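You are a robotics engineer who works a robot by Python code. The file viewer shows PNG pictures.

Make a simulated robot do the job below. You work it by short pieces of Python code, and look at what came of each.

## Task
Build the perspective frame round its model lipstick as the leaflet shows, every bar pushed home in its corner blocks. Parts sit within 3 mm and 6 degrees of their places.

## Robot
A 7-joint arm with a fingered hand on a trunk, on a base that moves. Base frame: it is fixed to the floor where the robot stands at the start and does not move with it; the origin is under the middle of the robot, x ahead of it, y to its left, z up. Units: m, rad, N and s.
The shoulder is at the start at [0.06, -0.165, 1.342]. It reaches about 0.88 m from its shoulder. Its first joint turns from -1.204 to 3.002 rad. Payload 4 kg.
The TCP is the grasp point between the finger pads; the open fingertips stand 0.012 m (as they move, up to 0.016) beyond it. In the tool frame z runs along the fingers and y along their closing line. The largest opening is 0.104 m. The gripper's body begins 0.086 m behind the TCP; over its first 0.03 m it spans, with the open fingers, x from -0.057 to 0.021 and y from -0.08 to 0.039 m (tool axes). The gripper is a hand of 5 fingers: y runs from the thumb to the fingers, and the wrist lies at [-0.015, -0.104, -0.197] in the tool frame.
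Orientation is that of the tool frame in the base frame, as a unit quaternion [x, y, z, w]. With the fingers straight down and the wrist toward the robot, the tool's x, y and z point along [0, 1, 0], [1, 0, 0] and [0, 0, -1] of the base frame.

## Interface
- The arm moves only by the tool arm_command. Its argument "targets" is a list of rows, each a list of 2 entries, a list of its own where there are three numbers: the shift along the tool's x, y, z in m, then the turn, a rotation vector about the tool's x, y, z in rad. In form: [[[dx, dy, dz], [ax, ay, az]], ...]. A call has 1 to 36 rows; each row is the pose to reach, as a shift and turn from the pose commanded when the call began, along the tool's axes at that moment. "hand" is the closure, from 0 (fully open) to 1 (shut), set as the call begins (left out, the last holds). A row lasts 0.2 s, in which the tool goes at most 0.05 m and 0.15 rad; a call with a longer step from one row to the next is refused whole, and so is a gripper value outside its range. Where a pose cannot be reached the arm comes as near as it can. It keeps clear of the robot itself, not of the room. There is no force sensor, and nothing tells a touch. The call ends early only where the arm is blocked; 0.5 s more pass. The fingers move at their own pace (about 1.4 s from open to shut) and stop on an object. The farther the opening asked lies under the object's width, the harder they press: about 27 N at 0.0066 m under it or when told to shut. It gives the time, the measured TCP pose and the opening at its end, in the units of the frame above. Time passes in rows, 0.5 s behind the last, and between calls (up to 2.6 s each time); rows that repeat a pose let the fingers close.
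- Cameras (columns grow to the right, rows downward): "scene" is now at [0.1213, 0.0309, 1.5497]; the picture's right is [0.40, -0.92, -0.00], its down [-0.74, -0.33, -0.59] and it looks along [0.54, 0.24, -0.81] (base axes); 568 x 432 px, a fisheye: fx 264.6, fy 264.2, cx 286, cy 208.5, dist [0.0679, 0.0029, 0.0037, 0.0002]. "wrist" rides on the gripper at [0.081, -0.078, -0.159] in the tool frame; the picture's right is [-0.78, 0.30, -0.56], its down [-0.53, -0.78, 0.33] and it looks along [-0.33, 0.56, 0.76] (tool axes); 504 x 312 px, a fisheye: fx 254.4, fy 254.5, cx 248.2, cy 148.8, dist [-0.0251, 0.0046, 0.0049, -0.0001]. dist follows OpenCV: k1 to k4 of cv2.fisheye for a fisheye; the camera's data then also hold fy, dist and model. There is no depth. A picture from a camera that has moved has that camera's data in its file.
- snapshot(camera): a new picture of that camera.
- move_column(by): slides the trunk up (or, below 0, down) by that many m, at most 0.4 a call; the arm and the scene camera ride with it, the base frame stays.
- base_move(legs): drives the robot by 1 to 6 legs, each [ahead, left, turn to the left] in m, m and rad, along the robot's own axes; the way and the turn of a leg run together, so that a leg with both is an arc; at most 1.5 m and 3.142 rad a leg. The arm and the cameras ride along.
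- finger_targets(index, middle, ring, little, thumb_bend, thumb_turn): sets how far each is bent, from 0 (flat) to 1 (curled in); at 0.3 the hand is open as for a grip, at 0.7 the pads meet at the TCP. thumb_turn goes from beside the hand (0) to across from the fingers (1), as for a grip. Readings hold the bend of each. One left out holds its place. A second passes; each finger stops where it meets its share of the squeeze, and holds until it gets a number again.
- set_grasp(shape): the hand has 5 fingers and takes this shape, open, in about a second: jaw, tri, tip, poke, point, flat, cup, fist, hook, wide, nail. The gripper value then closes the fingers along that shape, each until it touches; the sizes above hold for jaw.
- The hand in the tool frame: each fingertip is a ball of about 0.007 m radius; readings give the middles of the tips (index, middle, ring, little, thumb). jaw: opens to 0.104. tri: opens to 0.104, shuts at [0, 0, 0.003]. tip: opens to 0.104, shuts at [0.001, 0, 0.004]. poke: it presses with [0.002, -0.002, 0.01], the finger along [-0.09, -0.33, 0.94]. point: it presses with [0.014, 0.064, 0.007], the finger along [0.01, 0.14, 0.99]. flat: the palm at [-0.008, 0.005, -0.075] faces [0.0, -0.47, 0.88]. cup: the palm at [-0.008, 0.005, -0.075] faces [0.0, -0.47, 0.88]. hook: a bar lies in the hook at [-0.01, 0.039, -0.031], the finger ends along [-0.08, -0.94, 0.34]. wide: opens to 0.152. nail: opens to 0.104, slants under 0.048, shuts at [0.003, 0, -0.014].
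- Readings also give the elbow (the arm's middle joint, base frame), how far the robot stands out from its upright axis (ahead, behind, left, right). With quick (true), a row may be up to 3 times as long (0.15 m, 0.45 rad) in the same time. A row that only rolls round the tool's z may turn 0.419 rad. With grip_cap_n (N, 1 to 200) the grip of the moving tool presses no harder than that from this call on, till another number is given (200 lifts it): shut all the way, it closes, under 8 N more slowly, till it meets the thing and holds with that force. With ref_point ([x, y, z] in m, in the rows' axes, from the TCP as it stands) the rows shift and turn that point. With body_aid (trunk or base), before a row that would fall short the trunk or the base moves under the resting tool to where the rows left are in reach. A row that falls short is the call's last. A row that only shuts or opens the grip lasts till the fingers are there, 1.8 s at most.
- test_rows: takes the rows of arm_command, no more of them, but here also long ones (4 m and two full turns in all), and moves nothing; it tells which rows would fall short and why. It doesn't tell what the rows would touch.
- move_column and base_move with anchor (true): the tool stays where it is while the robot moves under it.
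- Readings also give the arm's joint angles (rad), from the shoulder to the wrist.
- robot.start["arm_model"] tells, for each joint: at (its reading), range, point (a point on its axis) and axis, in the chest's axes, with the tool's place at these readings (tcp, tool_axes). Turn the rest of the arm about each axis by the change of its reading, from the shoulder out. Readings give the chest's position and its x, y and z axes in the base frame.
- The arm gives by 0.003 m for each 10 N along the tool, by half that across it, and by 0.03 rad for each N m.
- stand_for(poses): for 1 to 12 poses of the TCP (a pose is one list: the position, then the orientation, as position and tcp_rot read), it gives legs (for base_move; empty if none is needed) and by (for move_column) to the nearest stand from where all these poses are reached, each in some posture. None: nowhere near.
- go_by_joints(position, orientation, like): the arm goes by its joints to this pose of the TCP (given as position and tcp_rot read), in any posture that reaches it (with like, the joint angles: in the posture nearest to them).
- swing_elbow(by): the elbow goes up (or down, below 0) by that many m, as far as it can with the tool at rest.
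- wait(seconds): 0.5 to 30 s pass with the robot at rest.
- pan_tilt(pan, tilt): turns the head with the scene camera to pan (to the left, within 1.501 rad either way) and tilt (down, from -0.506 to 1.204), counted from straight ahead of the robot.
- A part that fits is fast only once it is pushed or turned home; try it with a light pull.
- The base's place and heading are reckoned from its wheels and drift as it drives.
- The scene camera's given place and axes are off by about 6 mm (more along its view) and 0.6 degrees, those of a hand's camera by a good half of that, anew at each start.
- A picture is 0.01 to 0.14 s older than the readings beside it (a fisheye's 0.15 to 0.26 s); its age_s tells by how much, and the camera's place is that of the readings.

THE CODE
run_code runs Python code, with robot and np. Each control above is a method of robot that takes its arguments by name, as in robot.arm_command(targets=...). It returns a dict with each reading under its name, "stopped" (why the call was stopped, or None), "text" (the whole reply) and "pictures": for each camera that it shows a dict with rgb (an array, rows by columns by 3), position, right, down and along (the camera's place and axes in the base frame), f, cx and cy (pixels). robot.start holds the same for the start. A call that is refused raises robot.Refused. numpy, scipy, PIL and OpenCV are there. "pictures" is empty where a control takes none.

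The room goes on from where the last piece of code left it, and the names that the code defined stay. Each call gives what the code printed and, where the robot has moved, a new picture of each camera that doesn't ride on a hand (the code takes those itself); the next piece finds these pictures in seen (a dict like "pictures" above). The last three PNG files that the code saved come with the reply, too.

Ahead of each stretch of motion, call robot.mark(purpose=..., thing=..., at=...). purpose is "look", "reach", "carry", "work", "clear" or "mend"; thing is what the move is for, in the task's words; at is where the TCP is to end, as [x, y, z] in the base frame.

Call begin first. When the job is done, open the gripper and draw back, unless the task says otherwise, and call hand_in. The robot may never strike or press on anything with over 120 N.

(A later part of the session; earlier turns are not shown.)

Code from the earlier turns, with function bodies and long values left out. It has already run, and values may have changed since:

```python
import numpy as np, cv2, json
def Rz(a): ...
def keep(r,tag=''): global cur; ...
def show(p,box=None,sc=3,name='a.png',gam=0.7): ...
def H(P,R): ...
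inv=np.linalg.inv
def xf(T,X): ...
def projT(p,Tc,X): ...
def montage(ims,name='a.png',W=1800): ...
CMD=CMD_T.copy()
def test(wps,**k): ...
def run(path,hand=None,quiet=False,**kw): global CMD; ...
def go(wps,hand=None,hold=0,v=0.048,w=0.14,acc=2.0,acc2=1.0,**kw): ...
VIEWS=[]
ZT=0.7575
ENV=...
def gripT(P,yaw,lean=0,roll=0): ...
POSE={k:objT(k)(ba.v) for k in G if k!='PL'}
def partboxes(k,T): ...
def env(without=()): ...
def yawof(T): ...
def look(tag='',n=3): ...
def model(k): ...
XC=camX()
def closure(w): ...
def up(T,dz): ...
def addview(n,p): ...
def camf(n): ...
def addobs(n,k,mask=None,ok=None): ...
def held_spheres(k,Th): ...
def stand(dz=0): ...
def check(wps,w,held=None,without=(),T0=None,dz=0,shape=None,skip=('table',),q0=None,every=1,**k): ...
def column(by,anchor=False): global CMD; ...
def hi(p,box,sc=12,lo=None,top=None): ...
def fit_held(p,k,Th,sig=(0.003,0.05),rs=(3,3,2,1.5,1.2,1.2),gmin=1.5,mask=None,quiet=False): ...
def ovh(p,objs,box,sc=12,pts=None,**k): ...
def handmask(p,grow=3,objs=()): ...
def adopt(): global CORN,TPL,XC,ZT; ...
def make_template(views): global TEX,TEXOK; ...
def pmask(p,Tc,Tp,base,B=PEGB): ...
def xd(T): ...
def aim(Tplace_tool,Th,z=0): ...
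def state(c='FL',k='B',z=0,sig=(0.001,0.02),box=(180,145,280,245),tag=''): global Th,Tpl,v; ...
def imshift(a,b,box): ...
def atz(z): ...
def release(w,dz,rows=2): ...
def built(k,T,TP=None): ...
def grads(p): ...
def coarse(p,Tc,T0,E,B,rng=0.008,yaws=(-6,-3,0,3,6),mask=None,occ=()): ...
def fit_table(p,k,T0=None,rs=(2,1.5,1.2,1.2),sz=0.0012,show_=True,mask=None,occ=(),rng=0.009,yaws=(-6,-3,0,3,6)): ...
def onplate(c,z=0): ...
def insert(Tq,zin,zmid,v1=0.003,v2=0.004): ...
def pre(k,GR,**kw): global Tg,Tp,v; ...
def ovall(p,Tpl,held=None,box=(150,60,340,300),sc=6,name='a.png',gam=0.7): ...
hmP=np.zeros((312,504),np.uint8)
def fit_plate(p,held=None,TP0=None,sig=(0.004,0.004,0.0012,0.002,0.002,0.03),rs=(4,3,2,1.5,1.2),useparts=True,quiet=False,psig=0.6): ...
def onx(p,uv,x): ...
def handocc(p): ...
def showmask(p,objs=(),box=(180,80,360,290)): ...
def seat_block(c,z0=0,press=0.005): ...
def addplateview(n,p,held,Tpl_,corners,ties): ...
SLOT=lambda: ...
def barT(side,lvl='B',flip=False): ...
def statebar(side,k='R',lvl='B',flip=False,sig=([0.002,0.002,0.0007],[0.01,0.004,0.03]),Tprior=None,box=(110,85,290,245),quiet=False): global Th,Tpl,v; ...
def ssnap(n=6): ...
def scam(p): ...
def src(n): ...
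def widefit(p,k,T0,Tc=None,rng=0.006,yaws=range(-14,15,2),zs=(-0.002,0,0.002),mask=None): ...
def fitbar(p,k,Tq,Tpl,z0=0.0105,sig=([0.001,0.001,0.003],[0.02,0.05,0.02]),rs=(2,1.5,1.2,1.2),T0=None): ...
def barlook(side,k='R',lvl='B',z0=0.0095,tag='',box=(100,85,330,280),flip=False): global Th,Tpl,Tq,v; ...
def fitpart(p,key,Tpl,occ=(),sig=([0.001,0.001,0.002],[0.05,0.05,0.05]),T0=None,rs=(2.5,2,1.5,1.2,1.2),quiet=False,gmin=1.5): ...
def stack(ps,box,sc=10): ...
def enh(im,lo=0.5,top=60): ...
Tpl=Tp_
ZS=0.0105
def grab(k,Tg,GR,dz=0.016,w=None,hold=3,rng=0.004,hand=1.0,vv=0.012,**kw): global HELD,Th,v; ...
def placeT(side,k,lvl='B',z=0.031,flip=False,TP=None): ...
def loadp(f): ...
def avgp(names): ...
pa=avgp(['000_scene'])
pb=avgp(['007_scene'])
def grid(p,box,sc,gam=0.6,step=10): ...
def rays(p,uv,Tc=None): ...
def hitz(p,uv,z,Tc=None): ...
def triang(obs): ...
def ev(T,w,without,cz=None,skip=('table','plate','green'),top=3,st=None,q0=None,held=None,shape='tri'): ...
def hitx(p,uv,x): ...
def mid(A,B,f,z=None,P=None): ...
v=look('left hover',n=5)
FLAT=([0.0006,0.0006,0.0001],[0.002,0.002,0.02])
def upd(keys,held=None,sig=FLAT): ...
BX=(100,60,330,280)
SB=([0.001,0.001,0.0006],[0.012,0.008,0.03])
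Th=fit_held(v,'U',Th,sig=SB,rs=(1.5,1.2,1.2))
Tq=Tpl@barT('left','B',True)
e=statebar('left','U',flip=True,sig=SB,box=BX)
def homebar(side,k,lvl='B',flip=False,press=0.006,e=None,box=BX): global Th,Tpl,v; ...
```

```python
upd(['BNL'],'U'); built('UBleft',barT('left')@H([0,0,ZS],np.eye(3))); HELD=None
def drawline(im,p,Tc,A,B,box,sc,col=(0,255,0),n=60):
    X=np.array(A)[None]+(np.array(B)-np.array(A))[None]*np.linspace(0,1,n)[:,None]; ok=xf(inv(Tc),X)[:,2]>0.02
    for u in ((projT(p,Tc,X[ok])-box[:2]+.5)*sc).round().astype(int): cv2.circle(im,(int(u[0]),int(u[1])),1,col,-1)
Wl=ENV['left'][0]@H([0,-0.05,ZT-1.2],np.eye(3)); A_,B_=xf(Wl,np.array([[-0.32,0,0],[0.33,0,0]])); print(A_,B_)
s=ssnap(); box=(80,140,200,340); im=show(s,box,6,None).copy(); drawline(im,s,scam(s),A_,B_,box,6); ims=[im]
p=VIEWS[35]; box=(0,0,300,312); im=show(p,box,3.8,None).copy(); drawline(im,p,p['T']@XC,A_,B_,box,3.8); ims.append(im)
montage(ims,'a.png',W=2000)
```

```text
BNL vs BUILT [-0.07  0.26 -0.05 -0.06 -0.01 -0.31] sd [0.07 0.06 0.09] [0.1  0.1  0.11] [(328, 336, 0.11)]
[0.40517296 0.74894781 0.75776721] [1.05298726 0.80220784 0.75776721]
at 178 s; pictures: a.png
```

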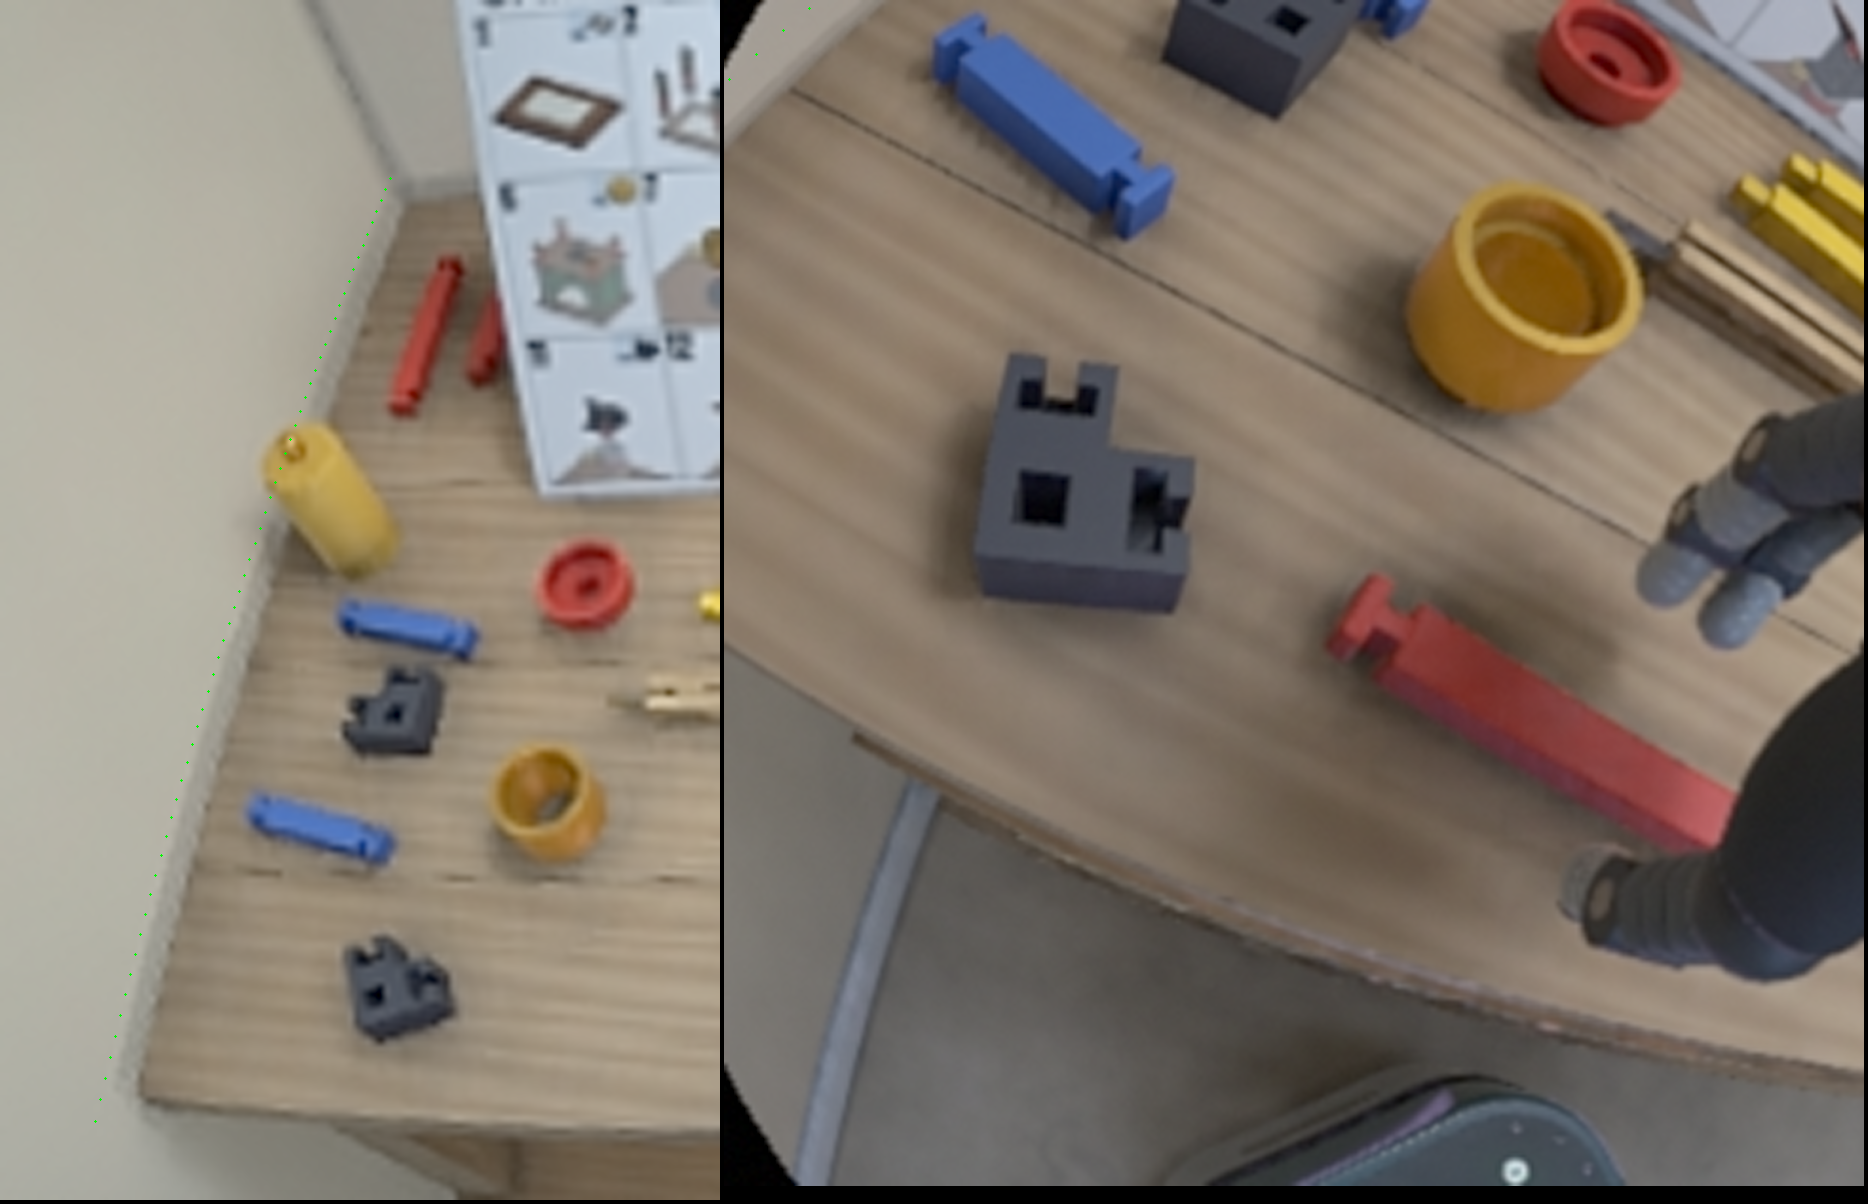

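```python
Wi=inv(Wl)
p=VIEWS[35]; P=hitz(p,[(56.8,210.5),(28.3,311)],0,p['T']@XC); print('floor junction (wrist) in wall frame',xf(Wi,P).round(3))
print('table edge (wrist)',xf(Wi,hitz(p,[(1,37),(42,0.5)],ZT,p['T']@XC)).round(3))
ims=[]
for q,b1,b2 in((s,(160,330,210,432),(60,0,170,180)),(pa,(170,280,260,432),(90,0,220,150)),(pb,(160,330,220,432),(60,0,170,200))):
    ims+= [grid(q,b1,5,0.7),grid(q,b2,4,0.9)]
montage(ims,'a.png',W=1900)
```

```text
floor junction (wrist) in wall frame [[-0.281 -0.027 -0.758]
 [-0.674 -0.025 -0.758]]
table edge (wrist) [[-0.205 -0.019  0.   ]
 [-0.141 -0.021  0.   ]]
at 178 s; pictures: a.png
```

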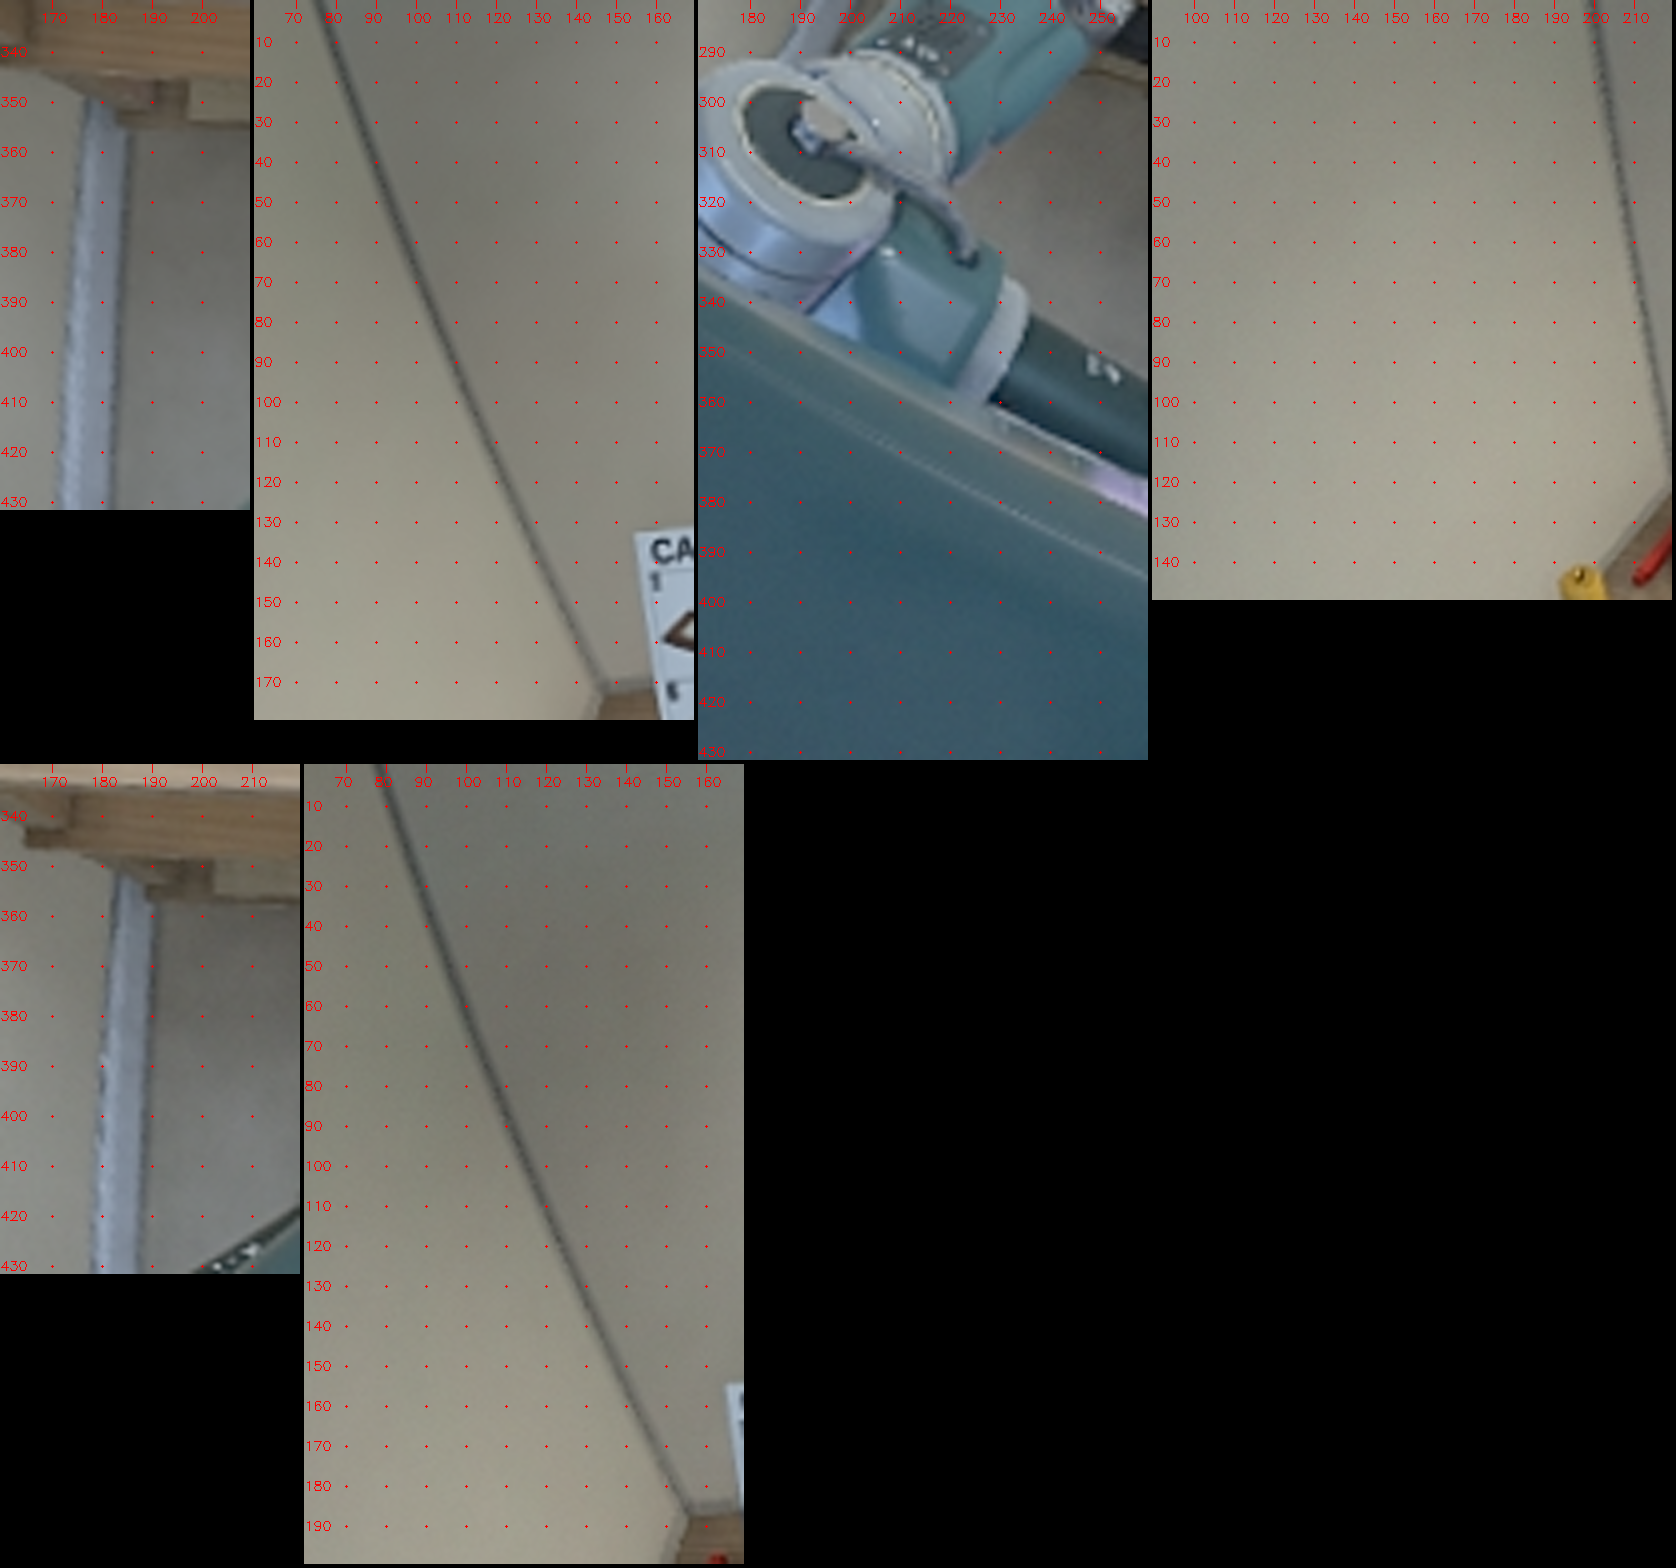

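```python
print('floor (scene)',xf(Wi,hitz(s,[(185.2,358),(182.7,430)],0)).round(3),xf(Wi,hitz(pb,[(190.6,358),(187.5,430)],0)).round(3))
print('table edge',xf(Wi,hitz(s,[(103,322),(146.8,173.5)],ZT)).round(3))
def vline(p,uv,Tc=None):
    o,d=rays(p,uv,Tc); return o[:2],d[:,:2]/np.linalg.norm(d[:,:2],axis=1)[:,None]
L=[]
for q,uv in((s,[(77,0),(110.5,90),(145.5,168)]),(pb,[(78,0),(120.5,110),(153.5,181)]),(pa,[(199.5,0),(209.5,62),(218,110)])):
    o,d=vline(q,uv); print(o.round(3),np.degrees(np.arctan2(d[:,1],d[:,0])).round(2)); L.append((o,d.mean(0)))
for (o1,d1),(o2,d2) in((L[0],L[2]),(L[1],L[2])):
    t=np.linalg.solve(np.c_[d1,-d2],o2-o1); C=o1+t[0]*d1; print(C,xf(Wi,np.r_[C,ZT][None]).round(3))
for p in VIEWS:
    if 'T' in p:
        Tc=p['T']@XC; X=np.array([[1.04,0.79,1.0]]); u=projT(p,Tc,X)[0]
        if 10<u[0]<495 and 5<u[1]<300 and xf(inv(Tc),X)[0,2]>0 and hmP[int(u[1]),int(u[0])]==0: print(p['k'],p['tag'],u.round(),Tc[:3,3].round(2))
```

```text
floor (scene) [[-0.299 -0.024 -0.758]
 [-0.673 -0.029 -0.758]] [[-0.287 -0.024 -0.758]
 [-0.683 -0.024 -0.758]]
table edge [[-0.305 -0.024  0.   ]
 [ 0.301 -0.02   0.   ]]
[0.299 0.196] [38.43 38.4  38.45]
[0.295 0.199] [38.28 38.03 37.95]
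[0.117 0.022] [39.38 39.41 39.48]
[1.13457188 0.85858242] [[0.416 0.05  0.   ]]
[1.0949448  0.82600374] [[0.374 0.02  0.   ]]
58 pre U3 [441.  53.] [0.61 0.13 0.94]
59 grip U3 [447.  49.] [0.62 0.13 0.92]
60 left hover [412.   6.] [ 0.86 -0.    0.97]
61 bar left [412.   6.] [ 0.86 -0.    0.97]
62 bar left [413.   9.] [0.86 0.   0.96]
at 178 s; pictures: none, as the robot has not moved
```

```python
if 'WALL0' not in globals():
    WALL0=ENV['left']; ENV['left']=(WALL0[0]@H([0,-0.012,0],np.eye(3)),WALL0[1])
p=VIEWS[35]; POSE['U2']=p['T']@fit_table(p,'U2',rng=0.004); print(xd(POSE['U2']))
GR=gripT([0.005,0,0.0145],90,-10,-2.6)
GA=H([0.005,0,0],Rz(16))@H([-0.005,0,0],np.eye(3))@GR
Tg=POSE['U2']@GA; Tpre=up(Tg,0.03); print(ev(Tg,0.028,['U2'],top=4))
T0=up(CMD,0.007)
wps=[(up(T0,0.04),0.03),mid(T0,Tg,0.1,P=[0.88,0.105,0.91]),mid(T0,Tg,0.35,P=[0.76,0.19,0.915]),mid(T0,Tg,0.8,P=[0.62,0.46,0.89]),mid(T0,Tg,1,P=Tpre[:3,3]+[0,-0.015,0.035]),(Tpre,0.025)]
check(wps,0.028,T0=T0,skip=('table','green')); test(wps)
```

```text
U2 moved [-0.3 -0.2  1.4  0.   0.   0. ] sd [0.34 0.25 0.43] [(170, 173, 0.09)]
[ 5.7173e+02  6.6314e+02  7.5919e+02  7.0000e-02  9.0000e-02 -9.8530e+01]
('yaw 7 err 0 marg 0.22', [0.6, -0.2, -0.7, 1.0, -0.4, -1.3, 1.5], [(1, 'B1b', 'finger'), (8, 'B1a', 'finger'), (16, 'left', 'camera'), (33, 'B2b', 'thumb')])
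0:4 UBlefta/tip | 1:11 UBlefta/tip | 2:34 UBlefta/tip | 3:23 CO/finger | 4:21 CO/finger | 5:40 CO/tip | 6:52 CO/curled | 7:77 CO/curled | 8:98 CO/curled | 9:113 CO/curled | 10:122 Y2a/tip | 11:110 wp1/tip | 12:106 wp1/tip | 13:88 pink/upper | 14:74 pink/upper | 15:62 orange/tip | 16:50 orange/tip | 17:52 orange/tip | 18:41 left/camera | 19:22 left/camera | 20:17 left/camera | 21:16 left/camera | joint margin 0.25 [ 0.58 -0.15 -0.73  1.13 -0.38 -1.39  1.48]
22 rows: ok
at 178 s; pictures: scene, a.png
```

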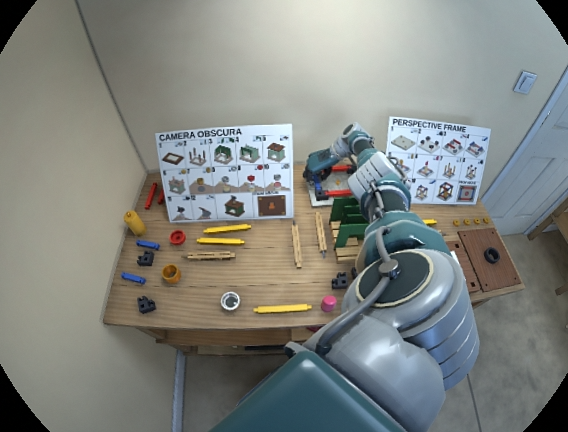

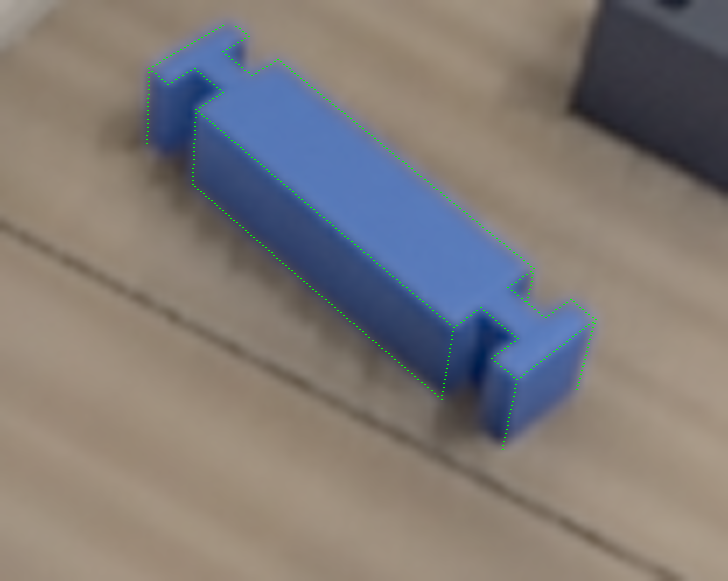

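```python
robot.mark(purpose='clear',thing='left blue bar',at=up(CMD,0.04)[:3,3].tolist())
release(0.028,0.007)
robot.mark(purpose='reach',thing='second blue bar',at=Tg[:3,3].tolist())
go(wps,hold=1)
Tg=pre('U2',GA)
```

```text
t 178.8 P [0.9503, 0.0988, 0.8021] yaw 99.4 z [ 0.163  0.017 -0.987] w 0.0246 q [0.696, 0.918, -0.295, 0.38, 1.604, -1.314, -1.969] elb [0.6411, 0.0102, 1.1048] chest z 1.252  
   meas-cmd mm [-1.   0.2  0.2] deg [-0.19  0.37  0.05]
t 184.3 P [0.5687, 0.6567, 0.805] yaw 7.0 z [ 0.024  0.184 -0.983] w 0.0268 q [0.66, -0.063, -0.929, 1.152, -0.209, -1.433, 1.606] elb [0.4707, 0.2706, 0.9918] chest z 1.2536  
   meas-cmd mm [-2.3 -1.5  1.3] deg [ 0.23 -0.08  0.01]
U2 moved [ 0.9 -0.9  0.2  0.   0.  -0.1] sd [0.55 0.13 1.01] [(136, 137, 0.17)]
to go [  3.4   0.2 -30.4  -0.2  -0.   -0.1]
at 184 s; pictures: scene, a.png, b.png
```

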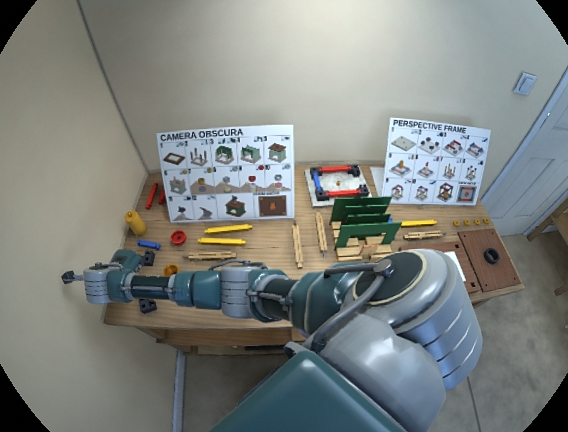

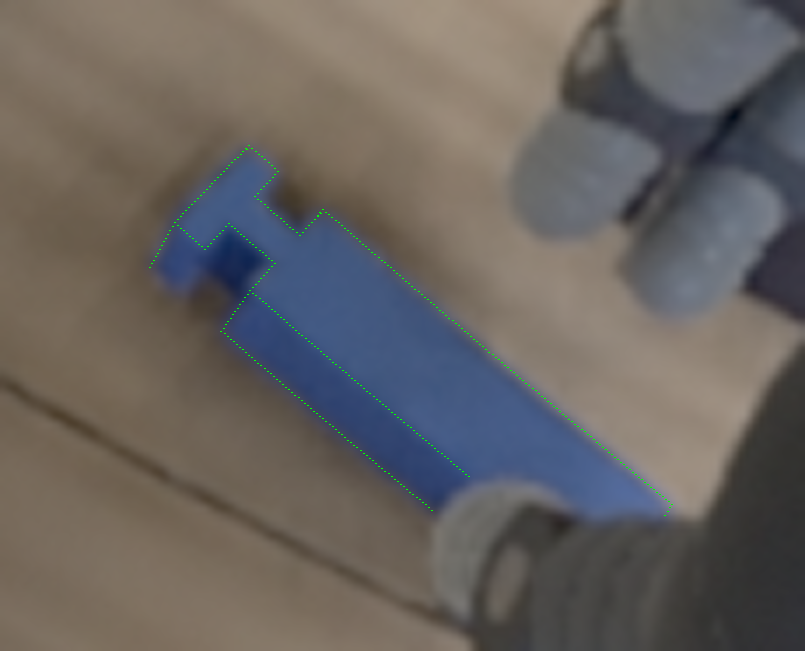

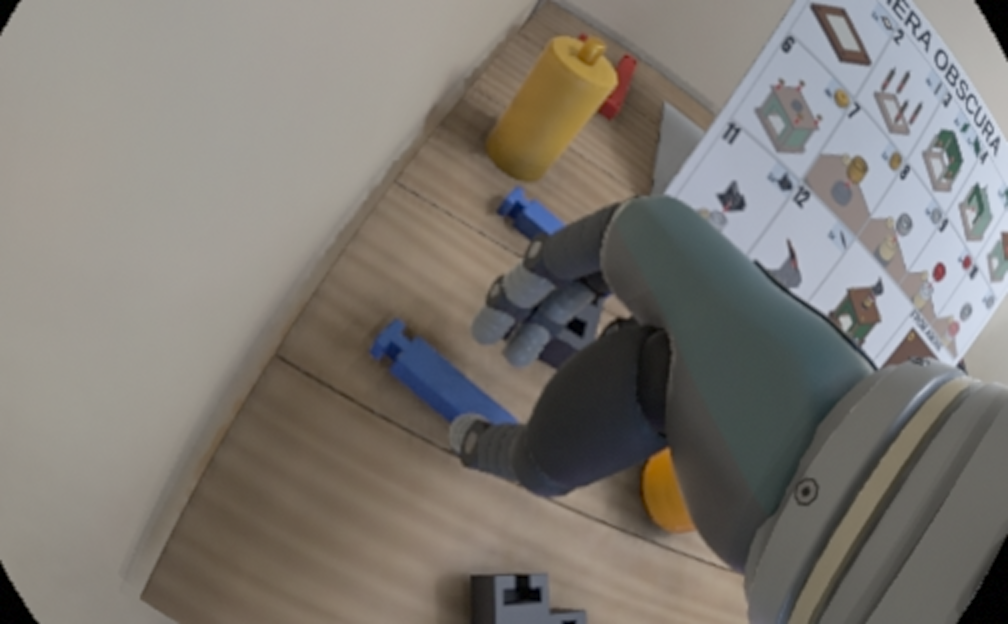

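```python
vU2=v
Tg=up(Tg,0.0003); Tg[:3,3]-=0.001*Tg[:3,1]
go([(up(Tg,0.016),0.01),(Tg,0.01)],acc=1,acc2=1)
run([CMD]*3,hand=closure(0.011)); print(cur['fingertips'])
v=look('grip U2',n=5); Th=fit_table(v,'U2',T0=v['T']@inv(GR),rng=0.005,yaws=range(-16,5,2),sz=0.0008); print('grip vs plan',xd(Th@GR)); HELD='U2'; POSE.pop('U2'); show(v,name='b.png',sc=2); vU2b=v
```

```text
t 186.0 P [0.572, 0.6577, 0.7742] yaw 7.0 z [ 0.02   0.173 -0.985] w 0.027 q [0.749, -0.028, -1.127, 1.045, -0.054, -1.368, 1.749] elb [0.4965, 0.2824, 1.0096] chest z 1.2524  
   meas-cmd mm [-1.4 -0.6  0.7] deg [-0.19  0.16  0.06]
t 187.3 P [0.5709, 0.6583, 0.7724] yaw 7.0 z [ 0.02   0.173 -0.985] w 0.0153 q [0.749, -0.03, -1.127, 1.044, -0.058, -1.368, 1.751] elb [0.4943, 0.2793, 1.0105] chest z 1.2524  
   meas-cmd mm [-2.5  0.  -1.1] deg [-0.19  0.16  0.06]
[[0.008, 0.0139, 0.0031], [-0.009, 0.0127, 0.0034], [-0.0242, -0.0061, -0.061], [-0.0361, -0.0077, -0.0649], [-0.0001, -0.012, 0.0015]]
U2 moved [ 2.9 -1.4  0.6  0.   0.  -1.8] sd [0.44 0.11 0.73] [(131, 137, 0.43)]
grip vs plan [-1.59  2.57 -0.73 -0.29 -0.06  1.73]
at 187 s; pictures: scene, a.png, b.png
```

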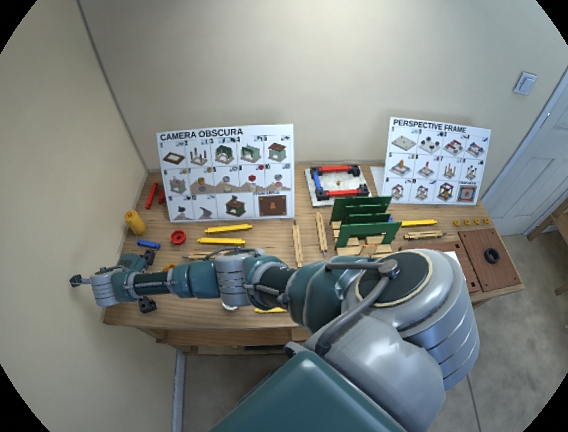

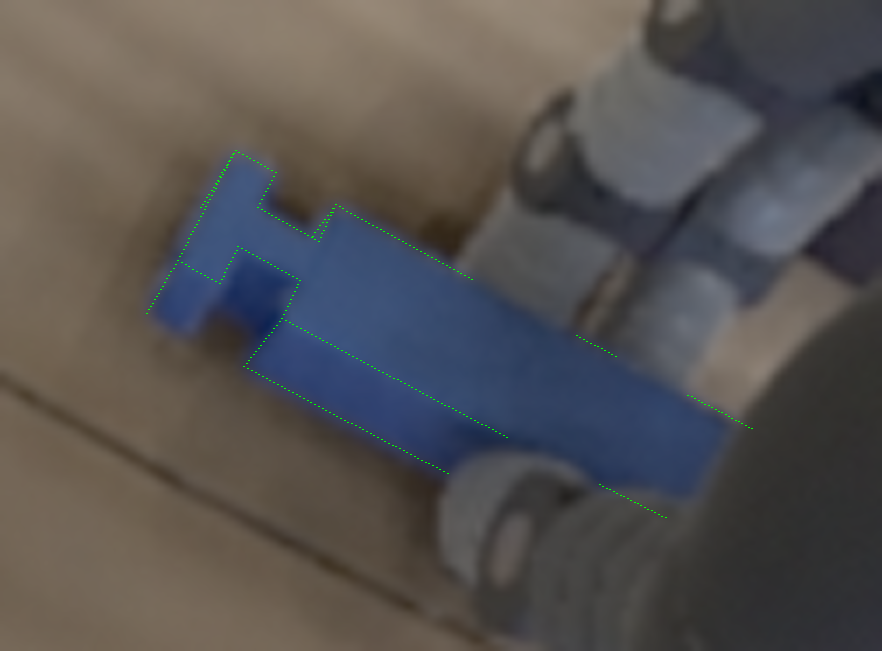

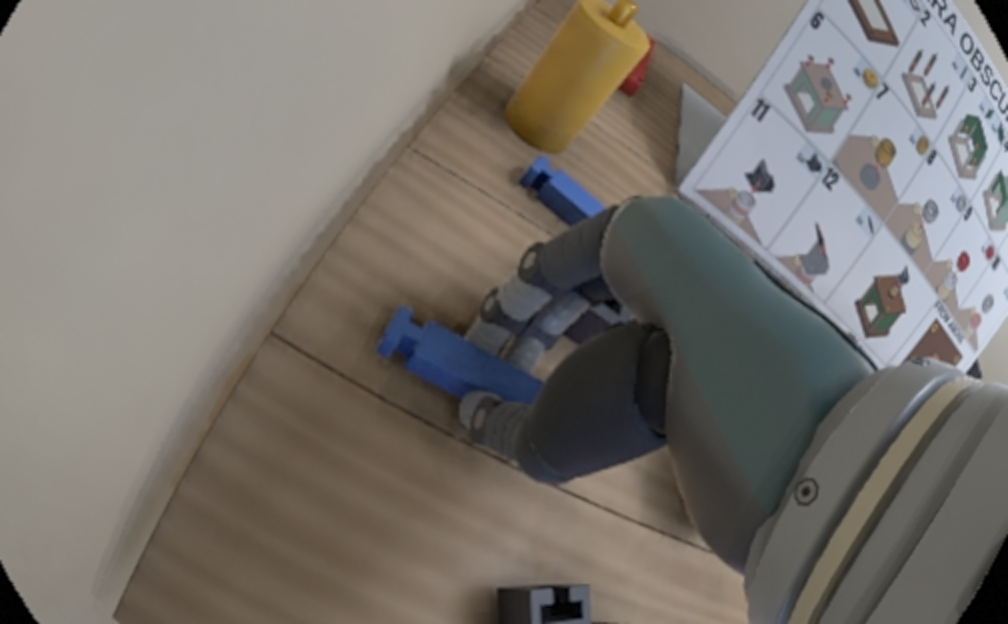

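```python
Thov=placeT('right','U',z=0.035); print(xd(Thov),yawof(Thov))
wps=[(up(CMD,0.035),0.03),mid(CMD,Thov,0.0,P=[0.585,0.62,0.86]),mid(CMD,Thov,0.2,P=[0.64,0.40,0.92]),mid(CMD,Thov,0.65,P=[0.78,0.10,0.94]),mid(CMD,Thov,0.95,P=[0.915,-0.03,0.925]),up(Thov,0.045),(Thov,0.02)]
check(wps,0.015,held=('U',Th),skip=('table',)); test(wps)
print(ev(up(Thov,-0.03),0.03,[],top=5))
```

```text
[965.92 -59.9  825.   176.98  13.32  15.76] -81.61858265787295
0:3 B1b/finger | 1:15 B1b/tip | 2:28 left/camera | 3:42 orange/held | 4:55 orange/held | 5:68 orange/held | 6:80 orange/held | 7:98 orange/held | 8:104 pan3/upper | 9:104 pan3/upper !5 | 10:112 pan3/upper !8 | 11:122 pan3/upper !7 | 12:131 green/curled !3 | 13:96 green/curled | 14:67 green/curled | 15:41 green/held | 16:31 green/held | 17:29 green/held | 18:41 green/held | 19:62 green/curled | 20:50 PF/finger | 21:25 PF/finger | 22:16 PF/finger | 23:16 PF/finger | 24:11 BFRb/held | 25:9 BFRb/held | joint margin 0.02 [ 0.29  0.92 -0.02  0.95  0.17 -1.46  1.88]
26 rows: ok
('yaw -81 err 0 marg 0.78', [0.5, 0.5, 0.9, 0.9, -0.8, -1.2, 1.4], [(-1, 'BNRa', 'curled'), (-1, 'BNRb', 'curled'), (11, 'RBneara', 'curled'), (18, 'BFRb', 'tip'), (23, 'PF', 'finger')])
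at 187 s; pictures: scene
```

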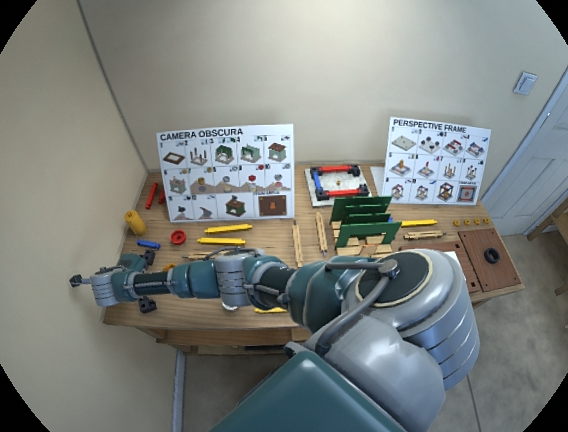

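```python
wps=[(up(CMD,0.035),0.03),mid(CMD,Thov,0.0,P=[0.585,0.62,0.85]),mid(CMD,Thov,0.05,P=[0.65,0.40,0.885]),mid(CMD,Thov,0.35,P=[0.77,0.12,0.935]),mid(CMD,Thov,0.85,P=[0.91,-0.02,0.925]),up(Thov,0.045),(Thov,0.02)]
check(wps,0.015,held=('U',Th),skip=('table',))
if test(wps):
    robot.mark(purpose='carry',thing='second blue bar to the right corner blocks',at=up(Thov,-0.025)[:3,3].tolist())
    go(wps,hold=1)
    v=look('right hover',n=5); Th=widefit(v,'U',Th,rng=0.003,yaws=(-4,-2,0,2,4),zs=(0,))
    e=statebar('right','U',sig=([0.002,0.002,0.001],[0.06,0.04,0.04]),box=BX); print(cur['fingertips'],xd(Th@GR))
```

```text
0:3 B1b/finger | 1:15 B1b/tip | 2:30 left/camera | 3:34 orange/held | 4:42 orange/held | 5:50 orange/held | 6:57 orange/held | 7:77 orange/held | 8:92 wp1/held | 9:100 wp1/held | 10:108 wp1/held | 11:123 Y2a/held | 12:112 green/curled | 13:76 green/curled | 14:51 green/held | 15:30 green/held | 16:26 pan0/held | 17:26 green/held | 18:35 green/held | 19:50 green/held | 20:66 green/curled | 21:52 PF/finger | 22:26 PF/finger | 23:16 PF/finger | 24:16 PF/finger | 25:11 BFRb/held | 26:9 BFRb/held | joint margin 0.24 [ 0.36  1.09 -0.43  0.95  0.49 -1.4   2.05]
27 rows: ok
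t 193.8 P [0.9659, -0.061, 0.825] yaw -81.4 z [ 0.177 -0.02  -0.984] w 0.0131 q [0.389, 1.122, -0.522, 0.99, 0.539, -1.4, 2.1] elb [0.6121, -0.0684, 1.1166] chest z 1.2523  
   meas-cmd mm [-0.  -1.1  0. ] deg [-0.15  0.05  0.25]
[[ 4.6879e+00 -2.0000e+00  0.0000e+00 -5.0000e-04 -1.5000e-03]
 [ 4.5859e+00  0.0000e+00  0.0000e+00 -5.0000e-04 -5.0000e-04]
 [ 4.4153e+00 -4.0000e+00  0.0000e+00 -5.0000e-04 -2.0000e-03]
 [ 4.2902e+00  2.0000e+00  0.0000e+00 -5.0000e-04  0.0000e+00]]
U in hand moved mm [-0.1  0.3  0.1] deg [0.14 0.89 0.93] sd [0.18 0.39 0.72] [0.56 0.69 0.42] [(147, 149, 0.14)]
plate moved mm [ 0.5 -0.1  1. ] deg [ 0.01 -0.21  0.03] sd [0.04 0.05 0.15] tex 195 0.12 [(203, 203, 0.28), (17, 17, 0.21), (223, 227, 0.16), None, (24, 24, 0.28), (274, 296, 0.47), (112, 112, 0.46), None]
>> bar in its place frame [ 0.61 -0.78 33.61  0.29  0.61 -0.82] ends [[0.6, -0.2, 34.0], [0.6, -1.3, 33.2]]
[[0.0087, 0.014, 0.0035], [-0.009, 0.0127, 0.0034], [-0.0255, -0.0034, -0.0657], [-0.0373, -0.0051, -0.0703], [0.001, -0.0144, 0.0033]] [-1.22  1.21 -0.78 -0.64  0.78  2.8 ]
at 194 s; pictures: scene, a.png
```

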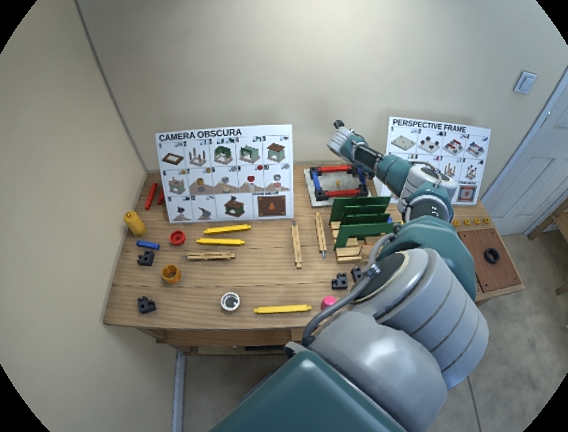

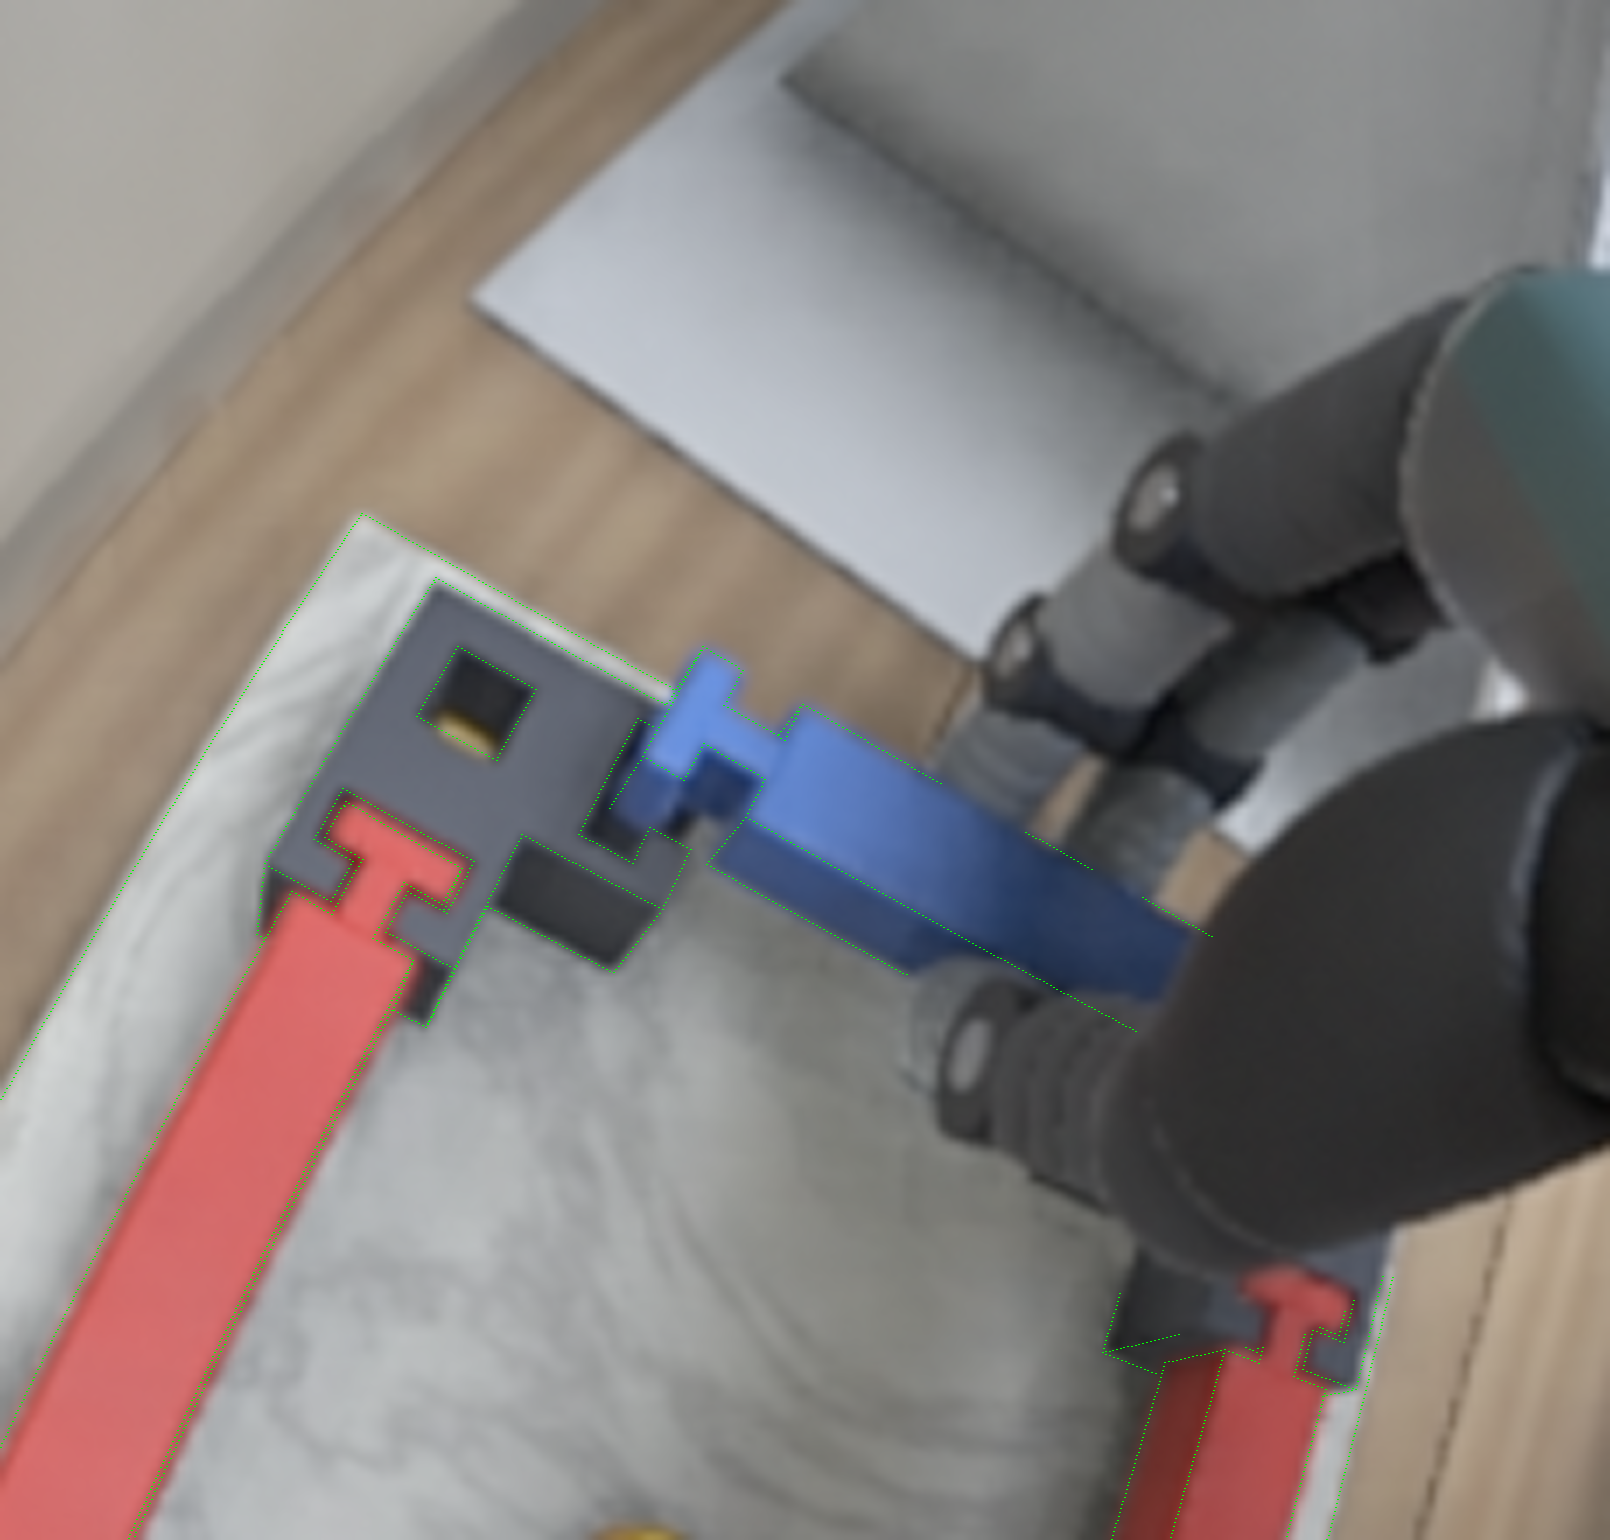

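```python
upd(['BFR','BNR'],'U')
go([aim(Tpl@barT('right'),Th,0.0272)],v=0.004,w=0.02,acc=0.5,acc2=0.5,hold=1)
e=statebar('right','U',sig=SB,box=BX); print(cur['fingertips'])
```

```text
BFR vs BUILT [ 0.01  0.1   0.    0.02 -0.   -0.22] sd [0.08 0.07 0.1 ] [0.11 0.11 0.17] [(225, 231, 0.15)]
BNR vs BUILT [ 0.05 -0.16 -0.   -0.01  0.01  0.07] sd [0.3  0.18 0.1 ] [0.11 0.11 0.68] [(37, 41, 0.26)]
t 194.9 P [0.9664, -0.0609, 0.8206] yaw -80.7 z [ 0.167 -0.012 -0.986] w 0.0131 q [0.401, 1.107, -0.524, 0.956, 0.539, -1.381, 2.072] elb [0.6111, -0.0656, 1.1102] chest z 1.2523  
   meas-cmd mm [-0.4 -0.2  2. ] deg [-0.    0.04 -0.14]
U in hand moved mm [-0.1  0.1 -0. ] deg [-0.02  0.05  0.18] sd [0.13 0.29 0.5 ] [0.45 0.39 0.28] [(147, 150, 0.12)]
plate moved mm [-0.   0.1  0.5] deg [ 0.02 -0.2   0.11] sd [0.04 0.05 0.14] tex 193 0.11 [(207, 208, 0.24), (16, 16, 0.14), (215, 218, 0.14), None, (26, 29, 0.31), (244, 300, 0.44), (112, 112, 0.36), None]
>> bar in its place frame [-0.73 -0.58 28.78 -0.26  0.06 -0.36] ends [[-0.7, -0.3, 28.8], [-0.7, -0.8, 28.7]]
[[0.0087, 0.014, 0.0035], [-0.009, 0.0127, 0.0034], [-0.0255, -0.0034, -0.0657], [-0.0373, -0.0051, -0.0703], [0.001, -0.0144, 0.0033]]
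at 195 s; pictures: scene, a.png
```

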